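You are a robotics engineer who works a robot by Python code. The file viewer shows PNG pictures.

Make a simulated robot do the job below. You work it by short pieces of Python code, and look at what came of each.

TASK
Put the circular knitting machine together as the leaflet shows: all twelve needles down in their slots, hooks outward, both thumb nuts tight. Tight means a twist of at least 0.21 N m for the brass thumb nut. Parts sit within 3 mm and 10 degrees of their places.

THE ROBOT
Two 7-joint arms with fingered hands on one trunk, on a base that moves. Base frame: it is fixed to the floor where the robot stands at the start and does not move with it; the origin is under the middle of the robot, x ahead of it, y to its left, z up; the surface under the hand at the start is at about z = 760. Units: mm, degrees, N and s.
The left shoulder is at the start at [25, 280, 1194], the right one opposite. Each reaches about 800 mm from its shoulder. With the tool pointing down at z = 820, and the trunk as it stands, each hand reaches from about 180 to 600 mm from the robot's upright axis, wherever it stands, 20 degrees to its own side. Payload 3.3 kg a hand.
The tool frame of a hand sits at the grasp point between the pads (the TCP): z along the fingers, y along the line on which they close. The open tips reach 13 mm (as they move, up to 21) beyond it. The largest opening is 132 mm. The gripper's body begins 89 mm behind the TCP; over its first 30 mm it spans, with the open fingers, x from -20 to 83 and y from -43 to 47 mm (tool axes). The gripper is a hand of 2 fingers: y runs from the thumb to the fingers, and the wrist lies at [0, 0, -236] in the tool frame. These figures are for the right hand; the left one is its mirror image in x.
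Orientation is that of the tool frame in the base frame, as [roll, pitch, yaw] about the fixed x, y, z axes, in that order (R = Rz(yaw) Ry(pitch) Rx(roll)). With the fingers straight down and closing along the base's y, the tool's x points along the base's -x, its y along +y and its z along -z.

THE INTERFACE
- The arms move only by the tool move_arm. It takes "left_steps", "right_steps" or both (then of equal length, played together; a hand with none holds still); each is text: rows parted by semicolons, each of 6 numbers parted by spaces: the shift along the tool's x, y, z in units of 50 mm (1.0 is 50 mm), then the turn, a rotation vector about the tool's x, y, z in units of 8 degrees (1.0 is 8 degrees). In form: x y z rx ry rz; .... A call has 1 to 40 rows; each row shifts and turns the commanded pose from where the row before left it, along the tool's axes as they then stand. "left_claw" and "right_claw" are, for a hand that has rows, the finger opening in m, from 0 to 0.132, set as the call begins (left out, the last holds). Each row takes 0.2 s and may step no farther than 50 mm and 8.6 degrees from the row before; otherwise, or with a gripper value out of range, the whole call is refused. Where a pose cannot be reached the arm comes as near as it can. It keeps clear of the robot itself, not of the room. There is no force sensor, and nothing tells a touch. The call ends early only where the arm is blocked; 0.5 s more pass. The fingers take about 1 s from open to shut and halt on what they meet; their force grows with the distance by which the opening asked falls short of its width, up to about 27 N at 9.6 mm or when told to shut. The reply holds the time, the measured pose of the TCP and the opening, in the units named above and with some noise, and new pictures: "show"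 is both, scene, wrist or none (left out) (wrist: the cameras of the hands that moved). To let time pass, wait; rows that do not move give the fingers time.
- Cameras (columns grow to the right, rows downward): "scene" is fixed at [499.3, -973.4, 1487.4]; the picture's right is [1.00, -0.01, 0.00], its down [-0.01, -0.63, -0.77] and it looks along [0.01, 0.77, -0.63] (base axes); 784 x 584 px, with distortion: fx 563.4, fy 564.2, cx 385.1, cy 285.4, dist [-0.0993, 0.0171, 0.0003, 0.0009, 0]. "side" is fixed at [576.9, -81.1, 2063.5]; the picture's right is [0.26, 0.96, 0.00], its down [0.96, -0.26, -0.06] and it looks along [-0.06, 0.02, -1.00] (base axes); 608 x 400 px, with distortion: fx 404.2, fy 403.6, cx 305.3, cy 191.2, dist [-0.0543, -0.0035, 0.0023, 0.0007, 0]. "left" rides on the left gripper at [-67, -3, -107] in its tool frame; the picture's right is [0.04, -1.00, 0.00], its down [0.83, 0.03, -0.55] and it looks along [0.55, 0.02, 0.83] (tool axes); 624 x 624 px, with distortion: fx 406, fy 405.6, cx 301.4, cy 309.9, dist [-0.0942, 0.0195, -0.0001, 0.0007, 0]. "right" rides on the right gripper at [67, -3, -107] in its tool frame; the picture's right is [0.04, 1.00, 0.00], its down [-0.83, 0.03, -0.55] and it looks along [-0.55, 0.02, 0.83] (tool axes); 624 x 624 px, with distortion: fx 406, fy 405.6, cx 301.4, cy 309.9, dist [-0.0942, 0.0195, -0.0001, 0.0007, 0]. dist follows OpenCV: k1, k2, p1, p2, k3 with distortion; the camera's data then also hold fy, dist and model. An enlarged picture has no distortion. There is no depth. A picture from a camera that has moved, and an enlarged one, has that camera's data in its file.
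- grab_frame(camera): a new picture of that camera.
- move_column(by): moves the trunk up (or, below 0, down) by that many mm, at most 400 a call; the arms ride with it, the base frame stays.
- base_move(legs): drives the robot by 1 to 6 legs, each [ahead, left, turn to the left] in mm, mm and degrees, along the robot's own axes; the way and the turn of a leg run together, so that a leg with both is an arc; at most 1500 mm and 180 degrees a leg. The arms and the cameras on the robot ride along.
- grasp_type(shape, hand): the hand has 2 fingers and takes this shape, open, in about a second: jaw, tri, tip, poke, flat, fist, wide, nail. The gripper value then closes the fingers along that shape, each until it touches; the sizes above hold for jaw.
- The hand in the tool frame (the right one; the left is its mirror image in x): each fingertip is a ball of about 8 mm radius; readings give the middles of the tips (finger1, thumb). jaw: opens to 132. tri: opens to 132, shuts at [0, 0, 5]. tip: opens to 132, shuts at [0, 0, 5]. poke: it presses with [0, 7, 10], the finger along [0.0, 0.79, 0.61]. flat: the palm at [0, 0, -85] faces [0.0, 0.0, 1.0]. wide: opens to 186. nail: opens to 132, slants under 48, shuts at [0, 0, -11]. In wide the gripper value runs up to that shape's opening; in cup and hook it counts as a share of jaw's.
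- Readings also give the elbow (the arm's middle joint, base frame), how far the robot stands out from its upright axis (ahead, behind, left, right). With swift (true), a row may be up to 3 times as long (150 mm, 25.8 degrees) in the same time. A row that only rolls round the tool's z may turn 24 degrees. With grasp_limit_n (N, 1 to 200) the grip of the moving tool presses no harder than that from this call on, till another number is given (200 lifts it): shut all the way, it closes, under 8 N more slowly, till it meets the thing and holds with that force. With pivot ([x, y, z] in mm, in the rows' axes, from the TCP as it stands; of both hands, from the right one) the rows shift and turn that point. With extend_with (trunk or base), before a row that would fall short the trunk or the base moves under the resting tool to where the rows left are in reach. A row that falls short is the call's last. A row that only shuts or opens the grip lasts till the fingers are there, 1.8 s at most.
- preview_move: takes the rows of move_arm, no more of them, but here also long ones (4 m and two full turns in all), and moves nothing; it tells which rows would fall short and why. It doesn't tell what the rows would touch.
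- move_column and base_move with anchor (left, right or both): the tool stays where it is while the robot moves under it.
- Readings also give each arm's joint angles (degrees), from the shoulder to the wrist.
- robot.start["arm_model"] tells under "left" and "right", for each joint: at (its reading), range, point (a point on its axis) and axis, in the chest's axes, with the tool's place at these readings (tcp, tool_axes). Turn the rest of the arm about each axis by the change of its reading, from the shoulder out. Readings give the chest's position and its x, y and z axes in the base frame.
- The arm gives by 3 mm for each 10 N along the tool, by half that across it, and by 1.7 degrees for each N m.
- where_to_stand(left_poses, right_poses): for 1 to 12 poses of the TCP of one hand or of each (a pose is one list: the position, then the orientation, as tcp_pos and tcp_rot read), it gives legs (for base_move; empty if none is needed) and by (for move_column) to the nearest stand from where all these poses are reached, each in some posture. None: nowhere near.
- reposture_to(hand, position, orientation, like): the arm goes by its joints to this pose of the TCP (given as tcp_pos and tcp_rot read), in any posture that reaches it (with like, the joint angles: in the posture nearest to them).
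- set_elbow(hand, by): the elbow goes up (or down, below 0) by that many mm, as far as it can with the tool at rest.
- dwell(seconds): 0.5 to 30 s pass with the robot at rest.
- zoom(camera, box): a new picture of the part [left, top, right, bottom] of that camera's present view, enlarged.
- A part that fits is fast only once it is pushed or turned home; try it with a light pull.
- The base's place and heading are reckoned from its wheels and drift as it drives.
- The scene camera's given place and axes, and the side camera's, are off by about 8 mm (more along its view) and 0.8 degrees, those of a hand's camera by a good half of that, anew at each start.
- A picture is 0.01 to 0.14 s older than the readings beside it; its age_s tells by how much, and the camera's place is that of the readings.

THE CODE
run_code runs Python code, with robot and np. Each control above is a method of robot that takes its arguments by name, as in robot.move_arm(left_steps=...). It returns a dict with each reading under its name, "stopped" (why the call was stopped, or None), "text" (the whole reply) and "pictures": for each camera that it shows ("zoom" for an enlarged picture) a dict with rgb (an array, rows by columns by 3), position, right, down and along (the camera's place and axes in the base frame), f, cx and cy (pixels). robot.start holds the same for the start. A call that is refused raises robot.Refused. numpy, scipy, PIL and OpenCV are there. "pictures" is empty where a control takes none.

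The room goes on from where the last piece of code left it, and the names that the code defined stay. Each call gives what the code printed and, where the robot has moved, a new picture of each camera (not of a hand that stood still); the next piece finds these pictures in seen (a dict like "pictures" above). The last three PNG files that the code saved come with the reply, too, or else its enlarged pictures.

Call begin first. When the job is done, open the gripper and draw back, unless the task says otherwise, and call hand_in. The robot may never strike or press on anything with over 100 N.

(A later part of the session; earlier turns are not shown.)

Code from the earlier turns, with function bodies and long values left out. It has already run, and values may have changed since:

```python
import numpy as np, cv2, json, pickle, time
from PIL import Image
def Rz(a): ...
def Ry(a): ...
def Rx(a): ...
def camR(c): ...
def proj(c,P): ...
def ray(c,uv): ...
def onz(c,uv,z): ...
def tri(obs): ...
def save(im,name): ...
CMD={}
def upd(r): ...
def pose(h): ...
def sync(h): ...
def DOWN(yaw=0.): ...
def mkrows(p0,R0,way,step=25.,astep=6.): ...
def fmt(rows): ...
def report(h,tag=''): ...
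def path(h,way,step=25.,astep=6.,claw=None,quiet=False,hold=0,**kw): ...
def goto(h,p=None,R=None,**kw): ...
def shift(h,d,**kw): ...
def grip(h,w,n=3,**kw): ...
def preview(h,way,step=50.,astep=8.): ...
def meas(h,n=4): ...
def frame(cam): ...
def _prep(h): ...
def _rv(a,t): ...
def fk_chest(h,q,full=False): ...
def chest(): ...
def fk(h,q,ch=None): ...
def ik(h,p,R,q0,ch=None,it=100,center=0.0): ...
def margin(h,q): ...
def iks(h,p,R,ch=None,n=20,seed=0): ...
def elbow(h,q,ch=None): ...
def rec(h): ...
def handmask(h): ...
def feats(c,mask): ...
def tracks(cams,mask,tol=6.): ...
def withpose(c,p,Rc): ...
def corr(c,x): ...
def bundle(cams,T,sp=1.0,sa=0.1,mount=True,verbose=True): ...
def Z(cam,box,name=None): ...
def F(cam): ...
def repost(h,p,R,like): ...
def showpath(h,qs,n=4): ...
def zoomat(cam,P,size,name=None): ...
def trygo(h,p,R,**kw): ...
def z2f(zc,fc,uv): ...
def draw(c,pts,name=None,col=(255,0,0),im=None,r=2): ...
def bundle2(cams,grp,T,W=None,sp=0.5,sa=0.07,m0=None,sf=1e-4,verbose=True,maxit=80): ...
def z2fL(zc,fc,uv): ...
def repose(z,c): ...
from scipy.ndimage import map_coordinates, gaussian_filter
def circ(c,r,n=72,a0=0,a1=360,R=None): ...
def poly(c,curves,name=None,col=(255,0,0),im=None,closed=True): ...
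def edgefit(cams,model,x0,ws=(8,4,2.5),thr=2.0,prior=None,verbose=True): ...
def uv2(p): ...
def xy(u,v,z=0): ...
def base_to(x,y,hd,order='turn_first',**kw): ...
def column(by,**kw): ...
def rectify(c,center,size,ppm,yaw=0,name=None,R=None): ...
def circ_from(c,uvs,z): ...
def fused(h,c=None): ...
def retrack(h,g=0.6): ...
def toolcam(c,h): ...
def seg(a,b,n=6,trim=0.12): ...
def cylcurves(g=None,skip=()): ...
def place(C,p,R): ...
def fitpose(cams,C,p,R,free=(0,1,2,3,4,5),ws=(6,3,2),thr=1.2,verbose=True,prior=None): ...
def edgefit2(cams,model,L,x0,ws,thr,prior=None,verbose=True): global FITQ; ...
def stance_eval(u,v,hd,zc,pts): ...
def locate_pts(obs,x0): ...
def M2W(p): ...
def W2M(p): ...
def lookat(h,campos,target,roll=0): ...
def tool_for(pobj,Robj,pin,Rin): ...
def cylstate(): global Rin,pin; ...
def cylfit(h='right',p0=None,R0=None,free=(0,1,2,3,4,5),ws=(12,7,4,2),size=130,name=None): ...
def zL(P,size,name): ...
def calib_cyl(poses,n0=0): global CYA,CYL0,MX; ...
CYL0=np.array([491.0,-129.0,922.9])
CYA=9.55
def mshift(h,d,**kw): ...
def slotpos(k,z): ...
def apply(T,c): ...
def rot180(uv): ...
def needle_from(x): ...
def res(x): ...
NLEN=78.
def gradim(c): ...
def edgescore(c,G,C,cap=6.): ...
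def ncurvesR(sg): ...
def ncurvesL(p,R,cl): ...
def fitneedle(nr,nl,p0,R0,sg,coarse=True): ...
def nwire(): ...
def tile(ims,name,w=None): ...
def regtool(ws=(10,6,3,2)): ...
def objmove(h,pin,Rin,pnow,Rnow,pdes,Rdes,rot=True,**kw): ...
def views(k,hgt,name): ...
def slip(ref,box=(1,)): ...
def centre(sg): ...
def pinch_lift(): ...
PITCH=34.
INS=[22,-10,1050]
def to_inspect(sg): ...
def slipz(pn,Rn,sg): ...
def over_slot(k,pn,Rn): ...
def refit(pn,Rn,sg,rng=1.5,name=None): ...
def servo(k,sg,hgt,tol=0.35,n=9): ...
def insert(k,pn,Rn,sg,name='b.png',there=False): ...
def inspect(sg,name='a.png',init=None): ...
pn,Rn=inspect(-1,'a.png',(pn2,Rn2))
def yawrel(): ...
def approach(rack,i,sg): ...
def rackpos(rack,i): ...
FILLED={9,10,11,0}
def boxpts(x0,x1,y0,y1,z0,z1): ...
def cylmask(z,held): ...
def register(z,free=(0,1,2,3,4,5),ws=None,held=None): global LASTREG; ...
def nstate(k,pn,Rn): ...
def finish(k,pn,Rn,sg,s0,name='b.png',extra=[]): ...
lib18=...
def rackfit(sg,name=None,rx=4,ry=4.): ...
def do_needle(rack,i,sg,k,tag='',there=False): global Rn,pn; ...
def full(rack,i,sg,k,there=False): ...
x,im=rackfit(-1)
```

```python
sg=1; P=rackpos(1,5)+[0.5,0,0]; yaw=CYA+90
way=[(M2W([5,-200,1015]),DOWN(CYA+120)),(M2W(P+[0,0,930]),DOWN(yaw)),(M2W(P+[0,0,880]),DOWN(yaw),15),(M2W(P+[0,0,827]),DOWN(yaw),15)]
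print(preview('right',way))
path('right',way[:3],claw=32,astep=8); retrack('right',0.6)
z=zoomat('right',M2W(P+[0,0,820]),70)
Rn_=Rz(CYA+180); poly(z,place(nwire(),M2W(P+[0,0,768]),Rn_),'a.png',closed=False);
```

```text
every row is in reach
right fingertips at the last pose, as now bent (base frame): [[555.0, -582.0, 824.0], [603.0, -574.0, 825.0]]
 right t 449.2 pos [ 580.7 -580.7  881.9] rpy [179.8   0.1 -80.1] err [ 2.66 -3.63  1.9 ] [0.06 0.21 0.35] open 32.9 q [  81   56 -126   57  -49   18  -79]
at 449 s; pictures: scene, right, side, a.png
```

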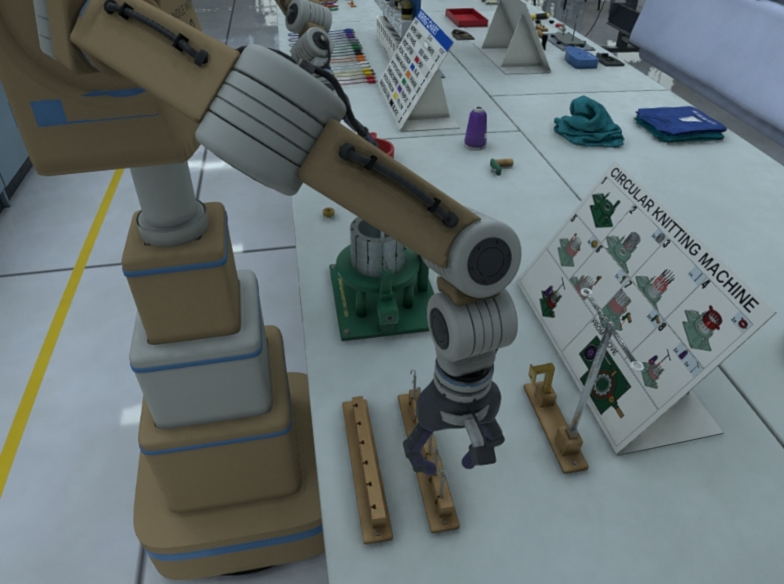

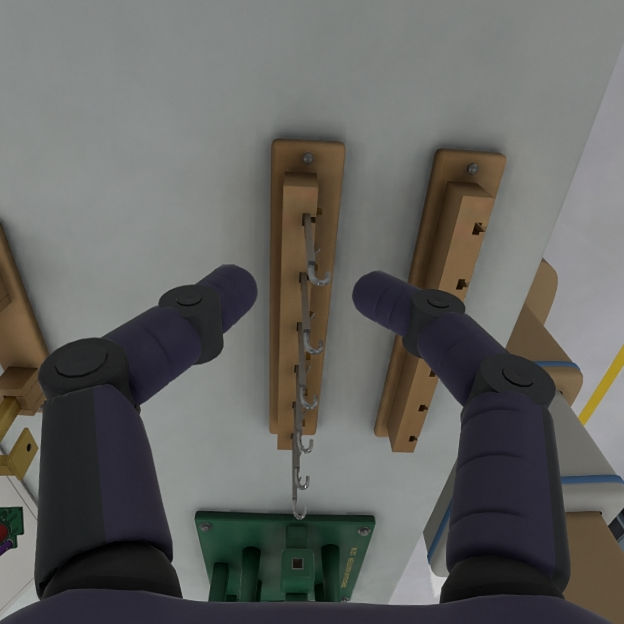

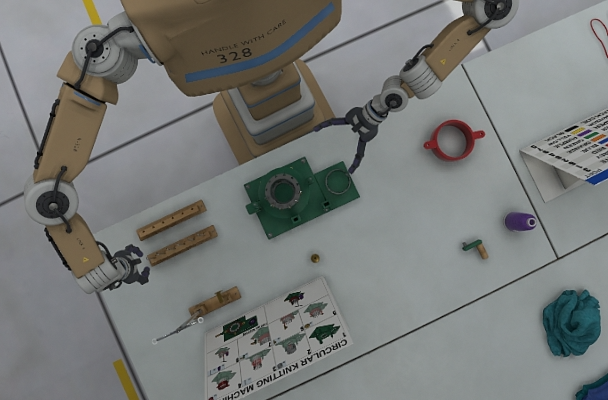

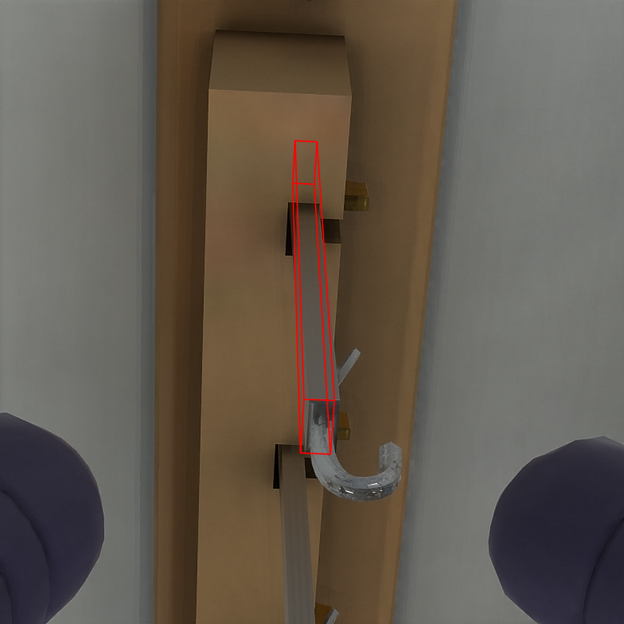

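```python
def rackpos(rack,i): return np.array([-81.0+92.3*rack,-286.3-PITCH*i,0])
goto('right',M2W(rackpos(1,5)+[0,0,827.3]),DOWN(CYA+90),step=10,hold=1)
print(full(1,5,1,8,there=True))
```

```text
right t 451.4 pos [ 576.4 -576.8  828.5] rpy [-179.8    0.1  -80.7] err [-1.45  0.3   1.2 ] [ 0.13 -0.18 -0.25] open 32.9 q [  70   50 -125   47  -41   21  -77] 
  rack fit x,y,tilt [-1.75 -0.85  0.9 ] scores 0.9 1.0 tcp z 828.9
  rack fit x,y,tilt [0.5  0.05 0.9 ] scores 0.85 1.0 tcp z 828.0
  tips [[-0.3, 7.7, 5.0], [-0.2, -6.6, 3.7]] [[-0.3, 7.7, 5.0], [-0.2, -6.6, 3.7]]
 right t 464.3 pos [ 514.5 -132.  1048.8] rpy [-179.9    0.1 -170.4] err [ 0.15  3.21 -1.2 ] [-0.08 -0.12  0.05] open 0.0 q [ 105    9 -111   93  -71   13   86] 
needle x [-0.75  0.41 -0.55 -0.43  1.77 -0.17] (83, 88, 53, 58, 0.26) foot in tool [ 0.01 -1.79 58.82] tips [[0.3, 7.5, 5.1], [-0.2, -6.6, 3.7]]
 right t 470.0 pos [ 473.3 -172.1  990.7] rpy [178.1  -0.5 -20.6] err [-1.36 -0.58 -0.04] [-0.15 -0.02 -0.33] open 0.0 q [ 107    8 -128  107  -53    7  -53] 
  refit [ 0.02 -0.12  0.85] score 5.2 18.9 foot [ 0.02 -1.63 57.97] tilt [0.43 1.64]
  foot rel. slot [ 1.8  -1.13 10.36] turn [ 0.03 -0.13 -0.18] q 197 180 0.25
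  refit [-0.04 -0.02  0.95] score 5.1 21.0 foot [ 0.03 -1.63 57.02] tilt [0.43 1.62]
  foot rel. slot [-0.65  0.86  2.44] turn [ 0.11 -0.28 -0.19] q 157 153 0.25
  refit [ 0.02 -0.02 -0.05] score 5.0 20.6 foot [ 0.03 -1.59 57.07] tilt [0.43 1.59]
  foot rel. slot [-0.51  1.19  2.98] turn [ 0.13 -0.29 -0.21] q 156 149 0.23
  refit [0.02 0.08 0.05] score 5.0 19.2 foot [ 0.03 -1.64 57.02] tilt [0.43 1.67]
  foot rel. slot [-0.26  0.26  3.48] turn [ 0.18 -0.22 -0.2 ] q 154 149 0.25
  foot rel. slot [-0.26  0.26  3.5 ] turn [ 0.19 -0.23 -0.2 ] q 153 149 0.25
  foot rel. slot [ 0.23  0.09 -3.46] turn [ 0.21 -0.24 -0.2 ] q 148 138 0.24
  slip [ 0.  -0.1 12.4] [ 0.   0.  12.6]
  foot rel. slot [ 0.04  0.21 -7.48] turn [ 0.15 -0.18 -0.23] q 141 139 0.25
  foot rel. slot [ 0.05  0.22 -7.46] turn [ 0.15 -0.19 -0.22] q 142 139 0.25
  foot rel. slot [  0.13   0.14 -22.74] turn [ 0.24 -0.28 -0.29] q 114 106 0.24
  slip [ 0.  -0.1 12.9] [ 0.3 -0.1 17.3]
True
at 482 s; pictures: scene, right, side, a.png, b.png
```

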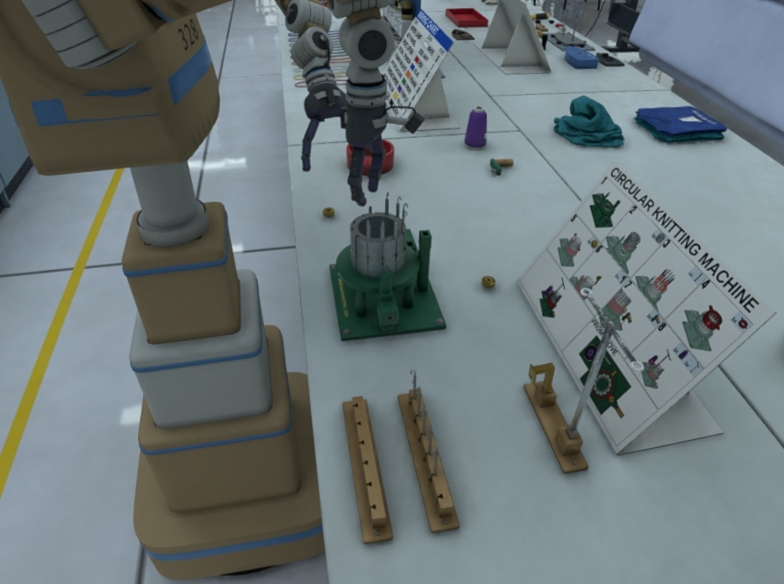

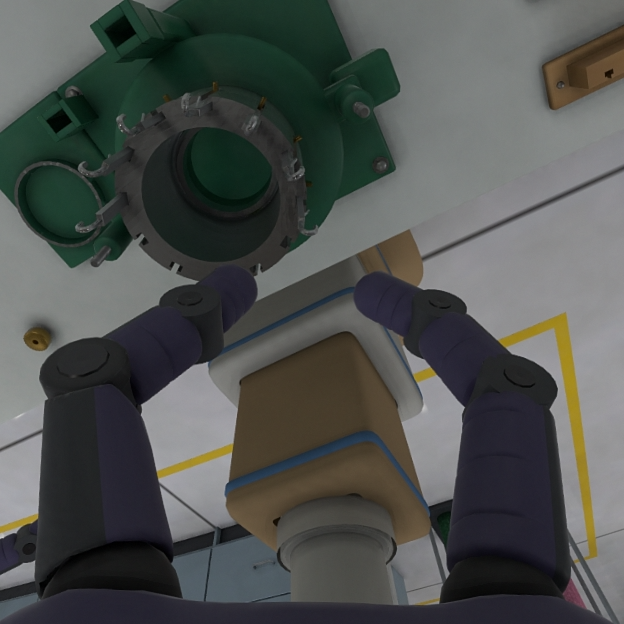

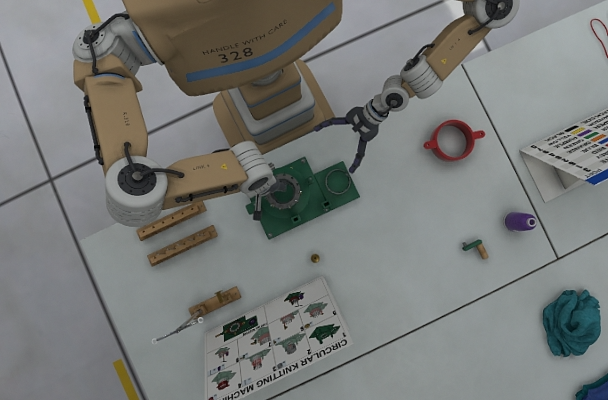

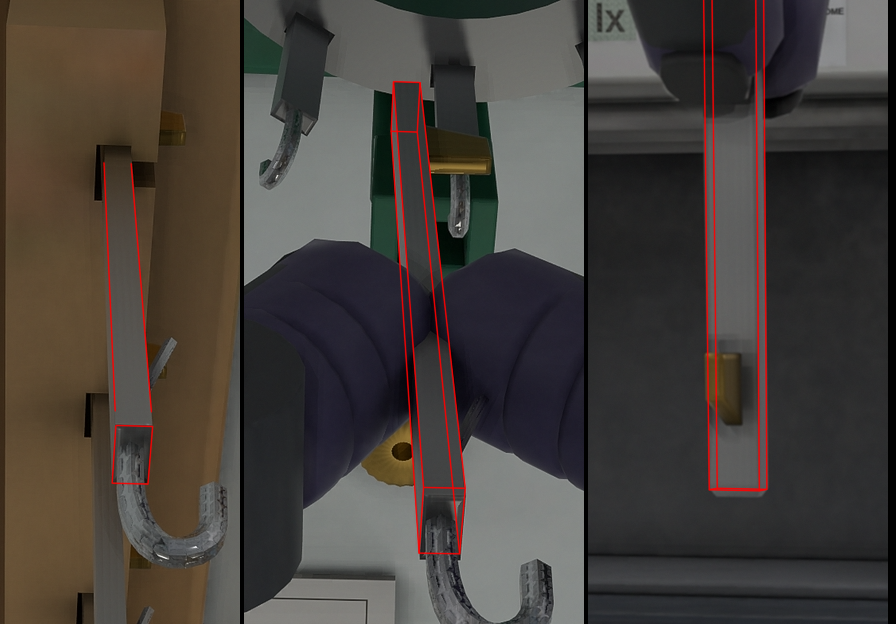

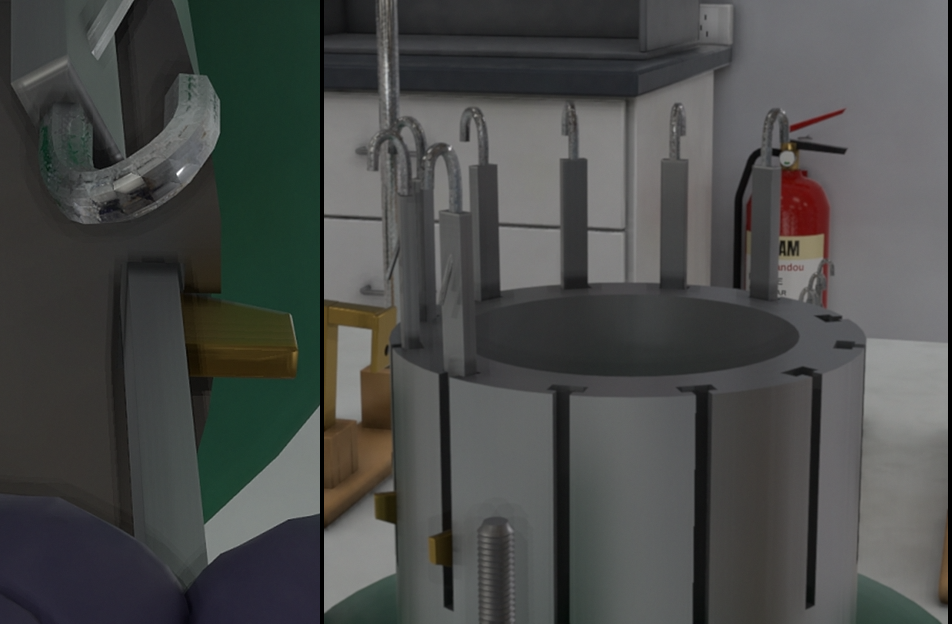

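```python
src=open('lib14.py').read().replace("x[2]+=s[1]","x[2]+=s[1]*(rng>1.6)"); open('lib14.py','w').write(src); exec(src)
print(full(1,4,1,7))
```

```text
right t 488.0 pos [ 571.3 -543.   826.7] rpy [-180.     0.   -80.7] err [-0.91  0.57 -0.8 ] [ 0.   -0.   -0.25] open 32.8 q [  73   51 -125   57  -42   14  -72] 
  rack fit x,y,tilt [-1.75 -0.7   0.9 ] scores 0.8 1.0 tcp z 827.1
  rack fit x,y,tilt [-0.55 -0.4   0.6 ] scores 0.86 1.0 tcp z 826.1
  rack fit x,y,tilt [-0.55  0.35  0.6 ] scores 0.81 1.0 tcp z 827.2
  tips [[-0.2, 5.4, 4.4], [-0.4, -8.3, 3.8]] [[-0.2, 5.4, 4.4], [-0.4, -8.3, 3.8]]
 right t 500.6 pos [ 513.2 -133.8 1050.2] rpy [ 180.     0.  -170.7] err [-1.15  1.41  0.2 ] [-0.   -0.   -0.25] open 2.8 q [ 105   10 -110   94  -71   13   86] 
needle x [ 0.86  0.76  0.76 -0.12 -0.36 -0.33] (60, 88, 54, 58, 0.19) foot in tool [ 0.65  1.79 57.54] tips [[-0.2, 5.4, 4.4], [-0.4, -8.3, 3.8]]
 right t 506.4 pos [ 456.5 -157.2  989.8] rpy [-180.    -0.3  -50.2] err [ 0.03 -0.69  0.35] [-0.37  0.16 -0.08] open 2.8 q [ 107    8 -125  111  -54    5  -19] 
  refit [-0.1  -0.02  0.  ] score 3.7 7.9 foot [ 0.65  1.71 57.54] tilt [ 0.12 -0.38]
  foot rel. slot [2.96 2.42 9.1 ] turn [ 0.18 -0.34 -0.05] q 135 122 0.24
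  refit [ 0.08 -0.12  0.  ] score 3.9 3.4 foot [ 0.65  1.9  57.54] tilt [ 0.12 -0.51]
  foot rel. slot [-0.25  0.21  1.68] turn [ 0.21 -0.51 -0.07] q 138 137 0.24
  refit [-0.04  0.08  0.  ] score 3.7 4.1 foot [ 0.65  1.79 57.54] tilt [ 0.12 -0.43]
  foot rel. slot [-0.52  0.    1.96] turn [-0.02  0.29 -0.13] q 136 134 0.27
  refit [ 0.02 -0.02  0.  ] score 3.7 1.5 foot [ 0.65  1.82 57.54] tilt [ 0.12 -0.46]
  foot rel. slot [-0.95  0.19  2.64] turn [ 0.04  0.34 -0.12] q 140 134 0.24
  refit [0.02 0.08 0.  ] score 3.6 1.7 foot [ 0.65  1.77 57.54] tilt [ 0.12 -0.38]
  foot rel. slot [-0.58  0.04  2.67] turn [ 0.05  0.32 -0.15] q 139 135 0.26
  refit [ 0.02 -0.12  0.  ] score 4.1 4.3 foot [ 0.65  1.9  57.54] tilt [ 0.12 -0.51]
  foot rel. slot [-0.   -0.42  2.45] turn [ 0.03  0.17 -0.1 ] q 134 135 0.25
  refit [ 0.02 -0.02  0.  ] score 4.0 3.7 foot [ 0.65  1.94 57.54] tilt [ 0.12 -0.53]
  foot rel. slot [ 0.01 -0.4   2.52] turn [ 0.05  0.15 -0.13] q 136 135 0.24
  refit [-0.04 -0.02  0.  ] score 3.8 2.8 foot [ 0.65  1.92 57.54] tilt [ 0.12 -0.56]
  foot rel. slot [-0.18 -0.41  3.16] turn [ 0.05  0.23 -0.09] q 152 145 0.25
  refit [0.02 0.18 0.  ] score 3.7 3.5 foot [ 0.65  1.77 57.54] tilt [ 0.12 -0.38]
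  foot rel. slot [0.28 0.28 2.97] turn [ 0.01  0.39 -0.09] q 139 137 0.25
  foot rel. slot [0.28 0.28 2.97] turn [ 0.    0.39 -0.09] q 139 137 0.25
  foot rel. slot [ 0.22  0.14 -1.42] turn [-0.03  0.46 -0.1 ] q 131 126 0.25
  slip [0.6 0.  2. ] [ 2.8 -0.2  2.1]
not in
False
at 513 s; pictures: scene, right, side, a.png, b.png
```

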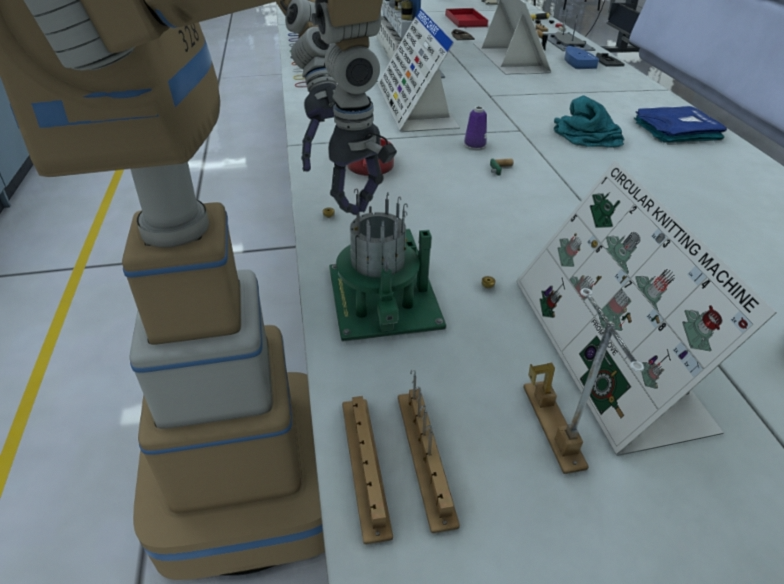

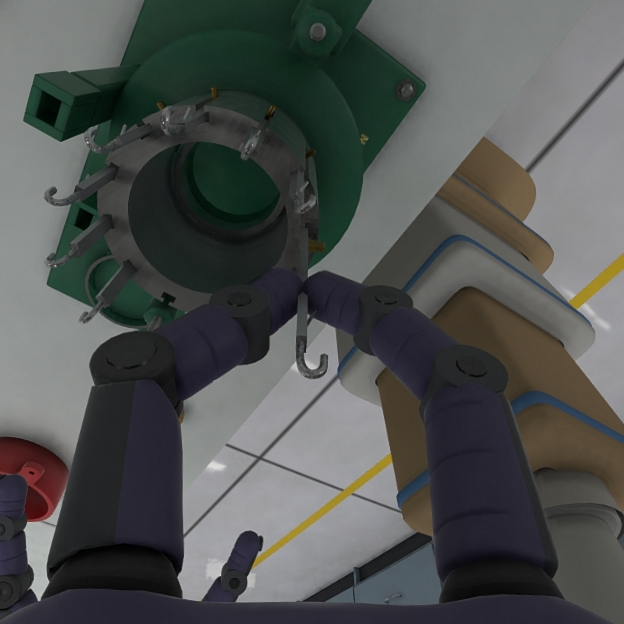

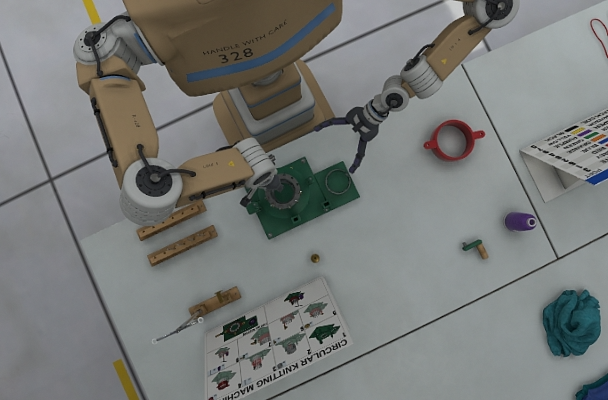

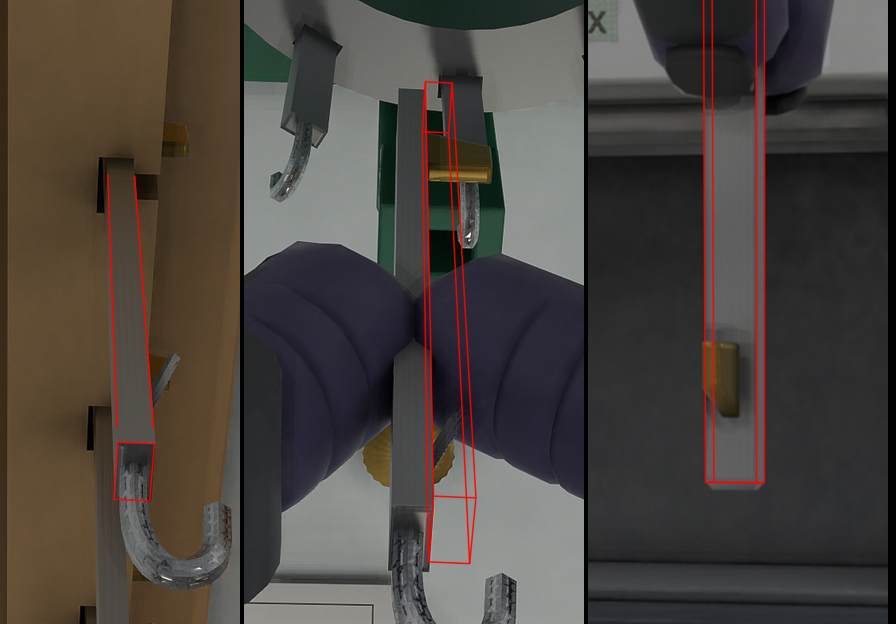

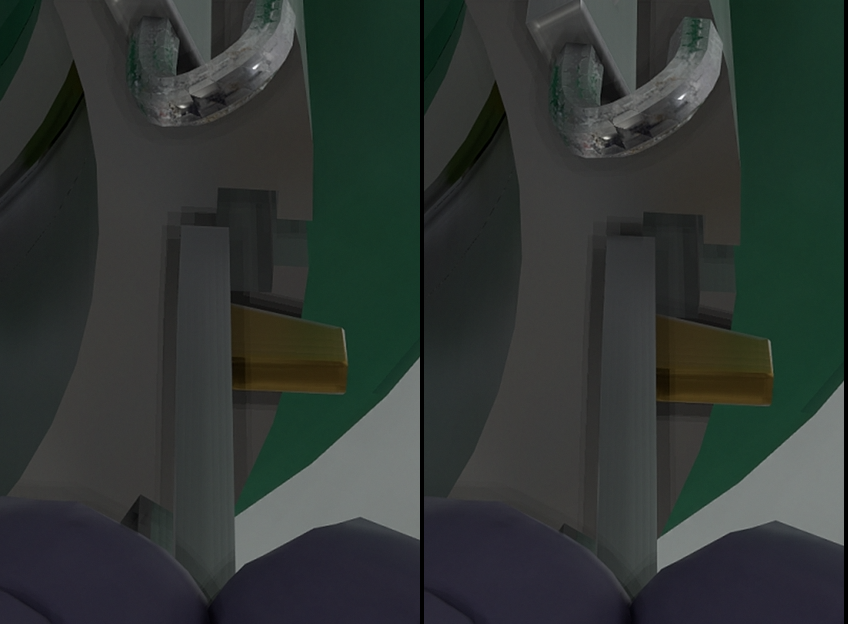

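```python
src=open('lib15.py').read()
src=src.replace("p1,R1=(np.array([0,0.6,58.3]),Rh) if init is None else init","f=ST['right_fingertips']; p1,R1=(np.array([0,(f[0][1]+f[1][1])/2*0.7,58.3]),Rh) if init is None else init")
src=src.replace("    pin,Rin=Rt.T@(p-pt),Rt.T@R\n","    pin,Rin=Rt.T@(p-pt),Rt.T@R; NG['q']=q\n")
open('lib15.py','w').write(src); exec(src)
src=open('lib8.py').read().replace("s1=search(nr,GR,CR[:5],0,np.arange(-1.5*f,1.51*f,0.12)","s1=search(nr,GR,CR[:5]+CR[6:],0,np.arange(-2.6*f,2.61*f,0.12)").split('def inspect')[0]; exec(src)
src=open('lib18.py').read().replace("if not(55<pn[2]<62 and abs(pn[0])<3)","if not(55<pn[2]<62 and abs(pn[0])<3 and NG['q'][0]>=76)"); open('lib18.py','w').write(src); exec(src)
path('right',[(CMD['right'][0]+[0,0,60],None),((CMD['right'][0]*[1,1,0]+M2W(INS)*[1,1,0])/2+[0,0,1050],DOWN(CYA+60)),(M2W(INS),DOWN(CYA))],hold=1)
pn,Rn=inspect(1,'a.png')
```

```text
right t 518.4 pos [ 514.5 -136.5 1049.2] rpy [-179.7   -0.2 -170.3] err [ 0.15 -1.29 -0.8 ] [-0.33  0.15  0.15] open 2.6 q [ 105    9 -112   93  -70   14   85] 
needle x [-1.42 -0.04  0.95 -0.18 -0.75 -2.27] (79, 88, 54, 58, 0.31) foot in tool [-0.22 -1.12 57.34] tips [[-0.7, 7.2, 4.5], [-0.4, -8.3, 3.8]]
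at 518 s; pictures: scene, right, side, a.png
```

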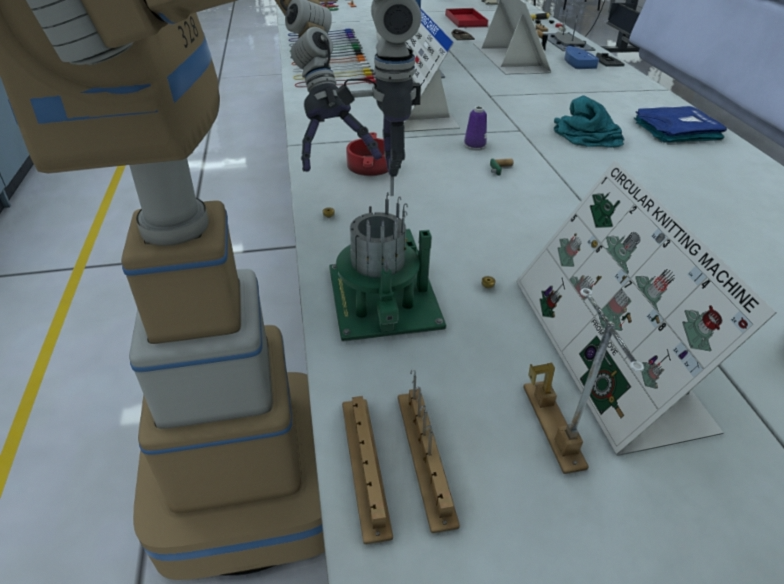

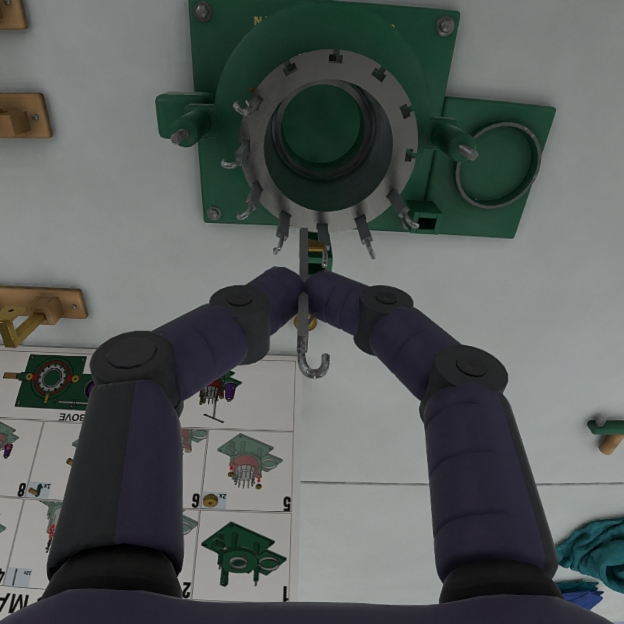

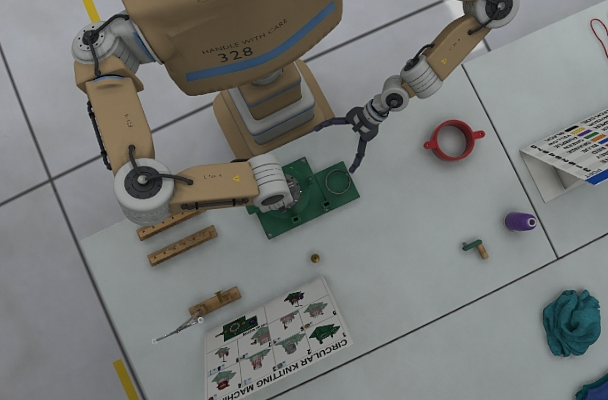

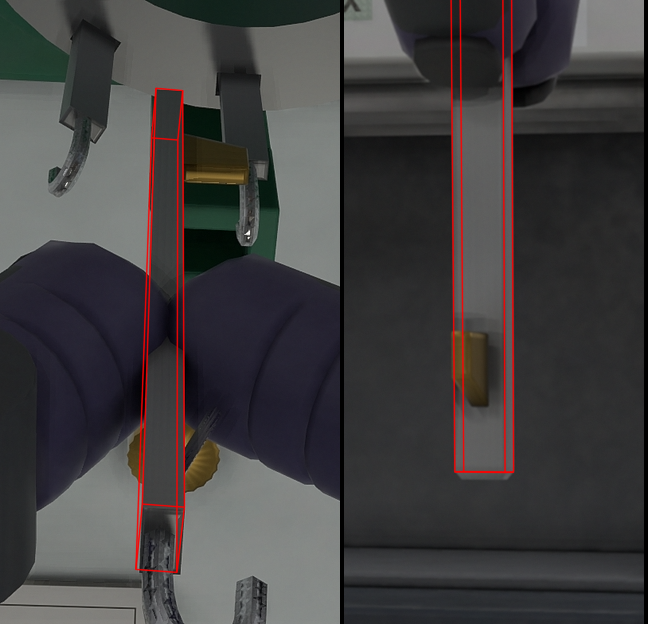

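```python
Rn=Rn@Rz(2.0)
ok=insert(7,pn,Rn,1); print(ok)
if ok: FILLED.add(7)
```

```text
right t 523.5 pos [ 455.9 -159.7  987.8] rpy [-179.6   -0.4  -50.2] err [ 1.45 -0.47 -1.43] [-0.38  0.13 -0.02] open 2.6 q [ 107    8 -127  111  -53    3  -19] 
  refit [ 0.08 -0.02  0.  ] score 5.9 30.6 foot [-0.22 -1.02 57.34] tilt [ 0.19 -0.77]
  foot rel. slot [2.25 2.45 8.26] turn [ 0.21 -0.31  0.04] q 131 121 0.24
  refit [0.02 0.08 0.  ] score 5.8 32.5 foot [-0.22 -1.08 57.34] tilt [ 0.19 -0.69]
  foot rel. slot [-0.51 -0.52  2.63] turn [ 0.17 -0.28  0.02] q 138 131 0.25
  refit [0.14 0.28 0.  ] score 5.5 30.1 foot [-0.22 -1.2  57.34] tilt [ 0.19 -0.42]
  foot rel. slot [ 0.07 -0.03  2.88] turn [ 0.3   0.15 -0.04] q 126 122 0.25
  foot rel. slot [ 0.05 -0.02  2.85] turn [ 0.29  0.15 -0.02] q 126 122 0.24
  foot rel. slot [ 0.39 -0.19 -3.38] turn [0.32 0.06 0.02] q 128 118 0.25
  slip [ 0.4  0.  15. ] [ 0.4  0.  14.1]
  foot rel. slot [-0.58  0.17 -7.6 ] turn [0.12 0.05 0.04] q 121 106 0.25
  foot rel. slot [-0.58  0.17 -7.59] turn [0.12 0.04 0.03] q 121 106 0.26
  foot rel. slot [  0.94   0.06 -22.3 ] turn [ 0.27 -0.11  0.04] q 92 82 0.25
  slip [ 0.3  0.3 11.5] [7.5 0.3 9.8]
True
at 534 s; pictures: scene, right, side, b.png
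```

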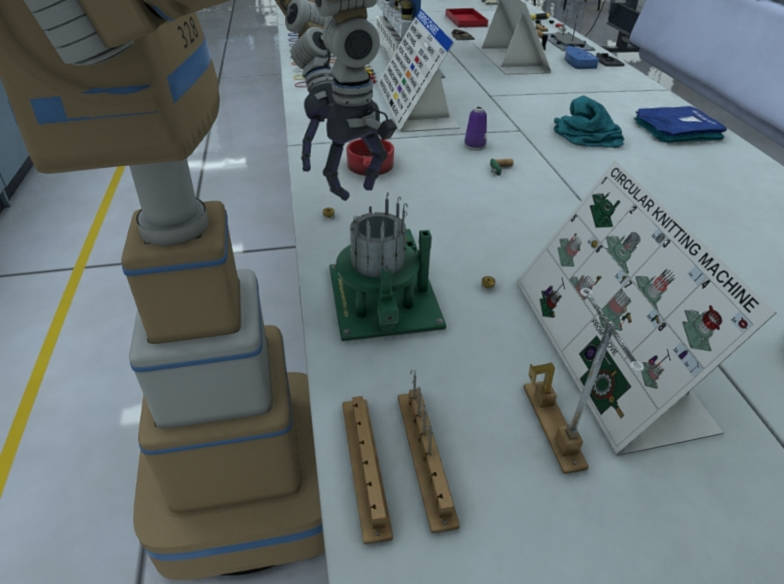

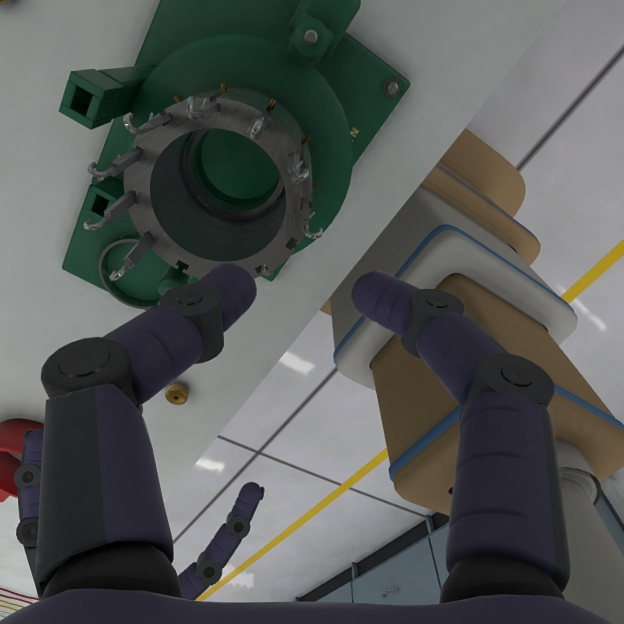

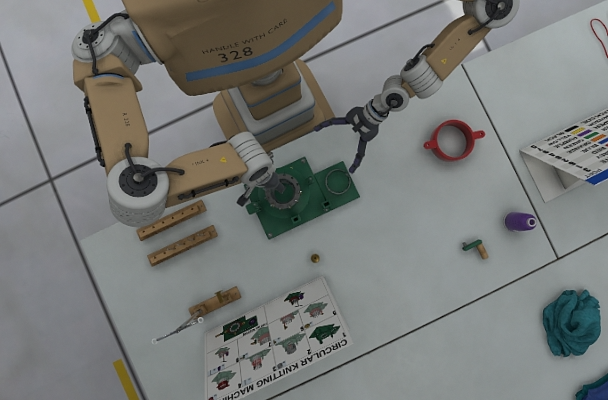

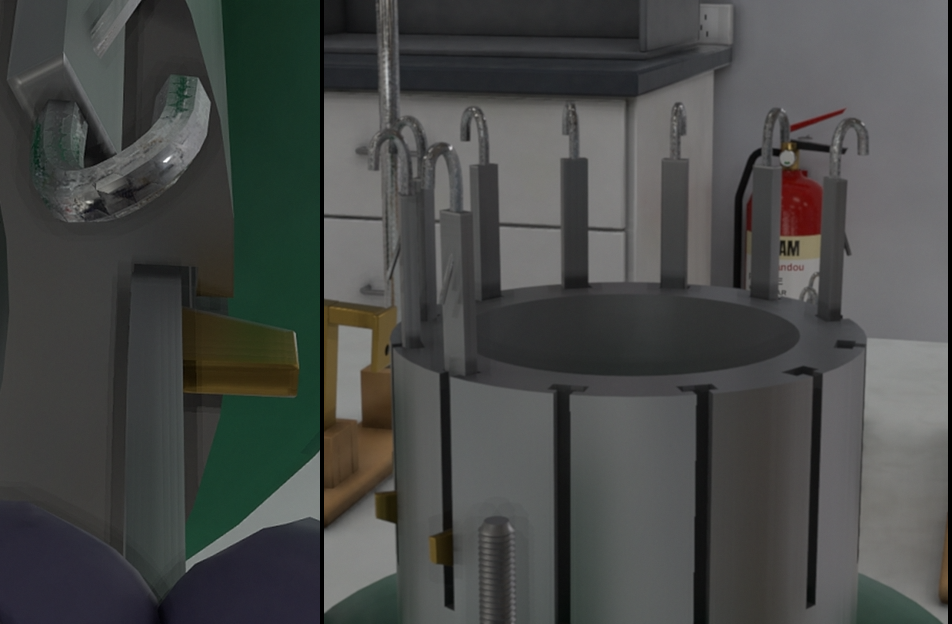

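```python
src=open('lib8.py').read().replace("s1=search(nr,GR,CR[:5],0,np.arange(-1.5*f,1.51*f,0.12)","s1=search(nr,GR,CR[:5]+CR[6:],0,np.arange(-2.6*f,2.61*f,0.12)").replace("[2,2,3,4,4,1.0]","[2,2,3,4,4,0.3]").split('def inspect')[0]; open('lib8b.py','w').write(src); exec(src)
def rackpos(rack,i): return np.array([-81.0+93.2*rack,-286.3+1.2*rack-PITCH*i,0])
print(full(1,3,1,6))
```

```text
right t 541.0 pos [ 568.1 -509.5  828.1] rpy [179.8  -0.1 -80.5] err [ 0.85 -0.79  0.6 ] [-0.13  0.18 -0.05] open 31.2 q [  76   50 -128   65  -42   10  -65] 
  rack fit x,y,tilt [-1.3  1.1  1.2] scores 0.88 1.0 tcp z 827.8
  rack fit x,y,tilt [-0.1   0.95  0.9 ] scores 0.87 1.0 tcp z 828.3
  tips [[-0.1, 7.8, 5.1], [0.7, -6.9, 3.6]] [[-0.1, 7.8, 5.1], [0.7, -6.9, 3.6]]
 right t 553.1 pos [ 514.5 -134.7 1050.6] rpy [ 179.9   -0.1 -170.2] err [0.15 0.51 0.6 ] [0.08 0.12 0.25] open 0.2 q [ 106    9 -112   94  -69   14   86] 
needle x [-0.65  0.44 -0.35 -0.31  2.62 -0.08] (85, 88, 43, 58, 0.24) foot in tool [ 0.15 -2.76 58.59] tips [[-0.1, 7.8, 5.1], [0.7, -6.9, 3.6]]
 right t 557.4 pos [ 444.6 -136.9  990. ] rpy [177.3  -0.6 -80.8] err [-1.31 -0.79 -0.55] [-0.3   0.03 -0.44] open 0.2 q [ 104    4 -123  105  -56    8   11] 
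  refit [-0.04  0.18  0.  ] score 5.9 38.0 foot [ 0.15 -2.96 58.58] tilt [0.31 2.8 ]
  foot rel. slot [1.47 1.66 8.38] turn [ 0.39  0.13 -0.37] q 118 115 0.24
  refit [ 0.02 -0.02  0.  ] score 5.8 38.0 foot [ 0.15 -2.92 58.58] tilt [0.31 2.77]
  foot rel. slot [0.2  0.47 3.65] turn [ 0.38  0.29 -0.32] q 114 111 0.22
  refit [0.02 0.08 0.  ] score 5.7 38.0 foot [ 0.15 -2.98 58.58] tilt [0.31 2.85]
  foot rel. slot [-0.08  0.13  2.97] turn [ 0.28  0.19 -0.33] q 114 110 0.24
  foot rel. slot [-0.08  0.13  2.98] turn [ 0.28  0.19 -0.33] q 114 110 0.24
  foot rel. slot [-0.29  0.33 -3.75] turn [ 0.34  0.23 -0.31] q 104 102 0.25
  slip [ 0.   0.  21.7] [ 0.1  0.  21.1]
  foot rel. slot [ 0.39 -0.79 -8.29] turn [ 0.31  0.22 -0.34] q 108 102 0.24
  foot rel. slot [ 0.37 -0.8  -8.33] turn [ 0.31  0.22 -0.34] q 109 102 0.24
  foot rel. slot [ -0.74   0.8  -21.83] turn [ 0.4   0.27 -0.26] q 90 85 0.25
  slip [ 0.  -0.1 20.2] [ 0.   0.  20.4]
True
at 568 s; pictures: scene, right, side, a.png, b.png
```

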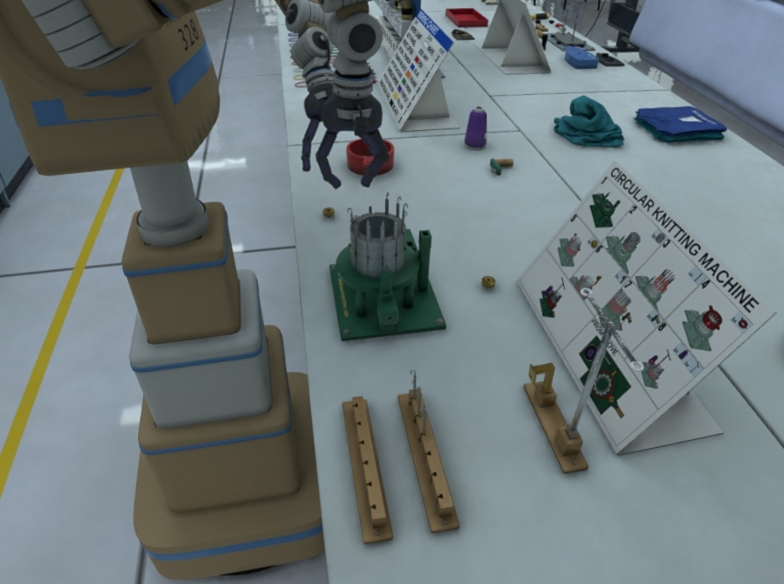

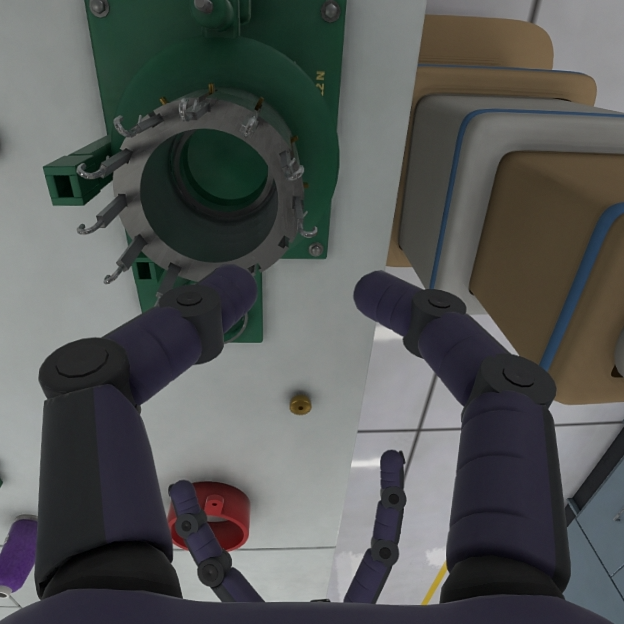

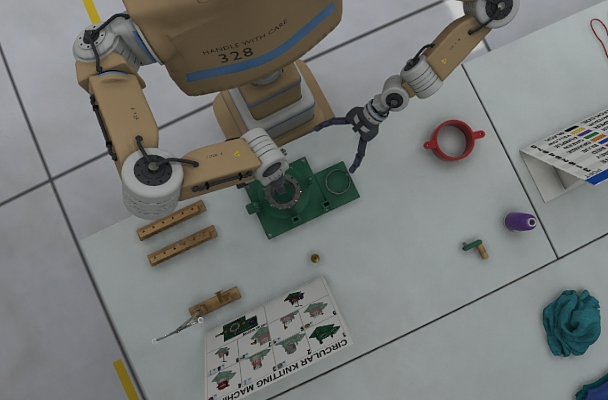

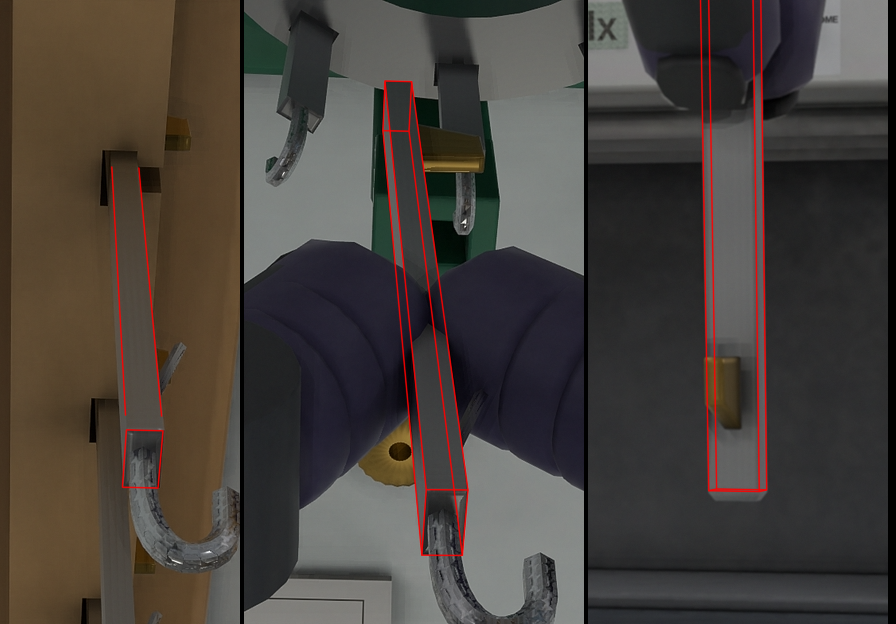

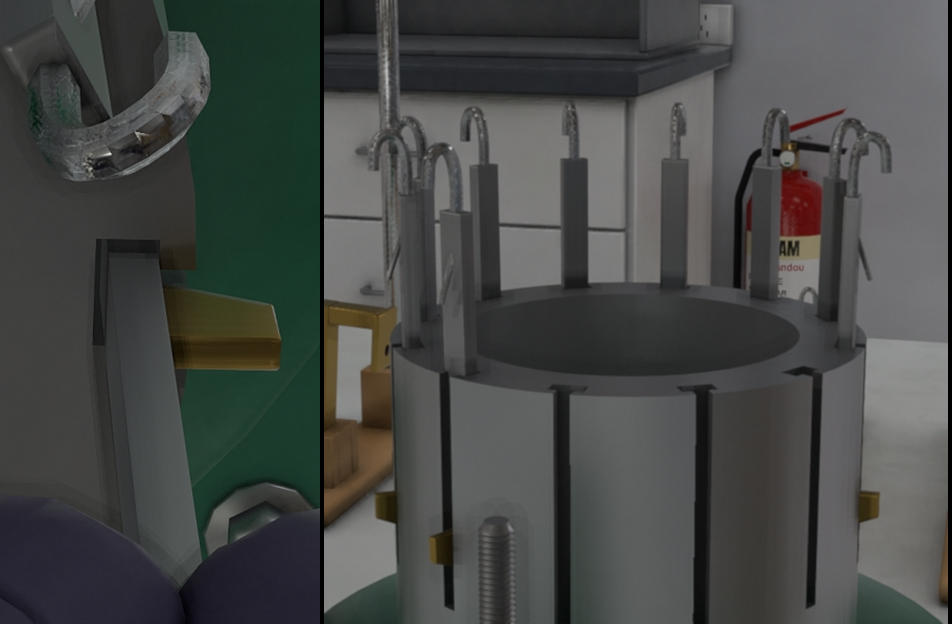

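```python
print(full(1,2,1,5))
```

```text
right t 574.7 pos [ 562.3 -472.4  826.8] rpy [179.9  -0.2 -80.4] err [ 0.69  2.78 -0.7 ] [-0.21  0.07  0.05] open 33.0 q [  76   48 -126   70  -43    5  -60] 
  rack fit x,y,tilt [1.55 2.   0.9 ] scores 0.8 0.97 tcp z 826.8
  rack fit x,y,tilt [0.05 0.8  0.9 ] scores 0.85 0.99 tcp z 828.1
  tips [[0.5, 8.6, 4.8], [-0.5, -6.2, 3.6]] [[0.5, 8.6, 4.8], [-0.5, -6.2, 3.6]]
 right t 586.9 pos [ 516.2 -133.  1050.6] rpy [-179.9    0.2 -170.7] err [1.85 2.21 0.6 ] [-0.07 -0.21 -0.25] open 0.1 q [ 106    9 -112   93  -70   14   86] 
needle x [-0.63  0.18 -0.37 -0.47  1.65  0.03] (78, 88, 53, 58, 0.26) foot in tool [-0.25 -1.31 58.65] tips [[0.5, 8.6, 4.8], [-0.5, -6.2, 3.6]]
 right t 590.3 pos [ 447.6 -111.5  990.9] rpy [ 178.4   -0.5 -110.5] err [-1.13  1.5   0.34] [-0.05 -0.03 -0.03] open 0.1 q [ 102    2 -119  101  -59    8   40] 
  refit [-0.16 -1.12  0.  ] score 6.0 31.9 foot [-0.25 -0.43 58.67] tilt [0.47 0.52]
  foot rel. slot [ 2.46 -0.36  9.49] turn [ 0.06 -1.   -0.06] q 137 128 0.25
  refit [-0.04 -0.12  0.  ] score 5.9 33.0 foot [-0.25 -0.36 58.67] tilt [0.47 0.4 ]
  foot rel. slot [ 0.29 -0.4   3.24] turn [-0.16 -0.33 -0.05] q 121 112 0.25
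  refit [0.08 0.08 0.  ] score 6.0 34.4 foot [-0.25 -0.36 58.67] tilt [0.47 0.47]
  foot rel. slot [ 0.6  -0.03  2.89] turn [-0.21 -0.13 -0.04] q 120 114 0.25
  refit [-0.04 -0.02  0.  ] score 5.9 34.2 foot [-0.25 -0.38 58.67] tilt [0.47 0.45]
  foot rel. slot [-0.03  0.49  1.99] turn [-0.12 -0.32 -0.  ] q 111 105 0.27
  refit [0.08 0.08 0.  ] score 5.7 33.2 foot [-0.25 -0.37 58.67] tilt [0.47 0.52]
  foot rel. slot [-0.55  0.27  2.1 ] turn [-0.17 -0.19  0.  ] q 112 114 0.24
  refit [-0.1  -0.12  0.  ] score 5.7 34.6 foot [-0.25 -0.36 58.67] tilt [0.47 0.4 ]
  foot rel. slot [-0.51  0.02  2.56] turn [-0.18 -0.3   0.02] q 110 113 0.25
  refit [0.08 0.08 0.  ] score 5.8 33.4 foot [-0.25 -0.36 58.67] tilt [0.47 0.47]
  foot rel. slot [-0.17  0.04  2.44] turn [-0.1  -0.14  0.04] q 118 116 0.25
  foot rel. slot [-0.17  0.05  2.46] turn [-0.1  -0.16  0.04] q 117 116 0.24
  foot rel. slot [ 0.38 -0.12 -2.78] turn [ 0.   -0.23  0.08] q 109 103 0.25
  slip [-0.3  0.  29. ] [-0.1  0.4 30. ]
  foot rel. slot [ 0.34 -0.06 -7.65] turn [-0.18 -0.32  0.04] q 102 96 0.25
  foot rel. slot [ 0.34 -0.07 -7.66] turn [-0.18 -0.32  0.04] q 102 96 0.25
  foot rel. slot [  0.64   0.48 -21.68] turn [-0.14 -0.22 -0.01] q 94 87 0.25
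  slip [-0.4  0.5 29.5] [ 0.8  0.4 30. ]
True
at 603 s; pictures: scene, right, side, a.png, b.png
```

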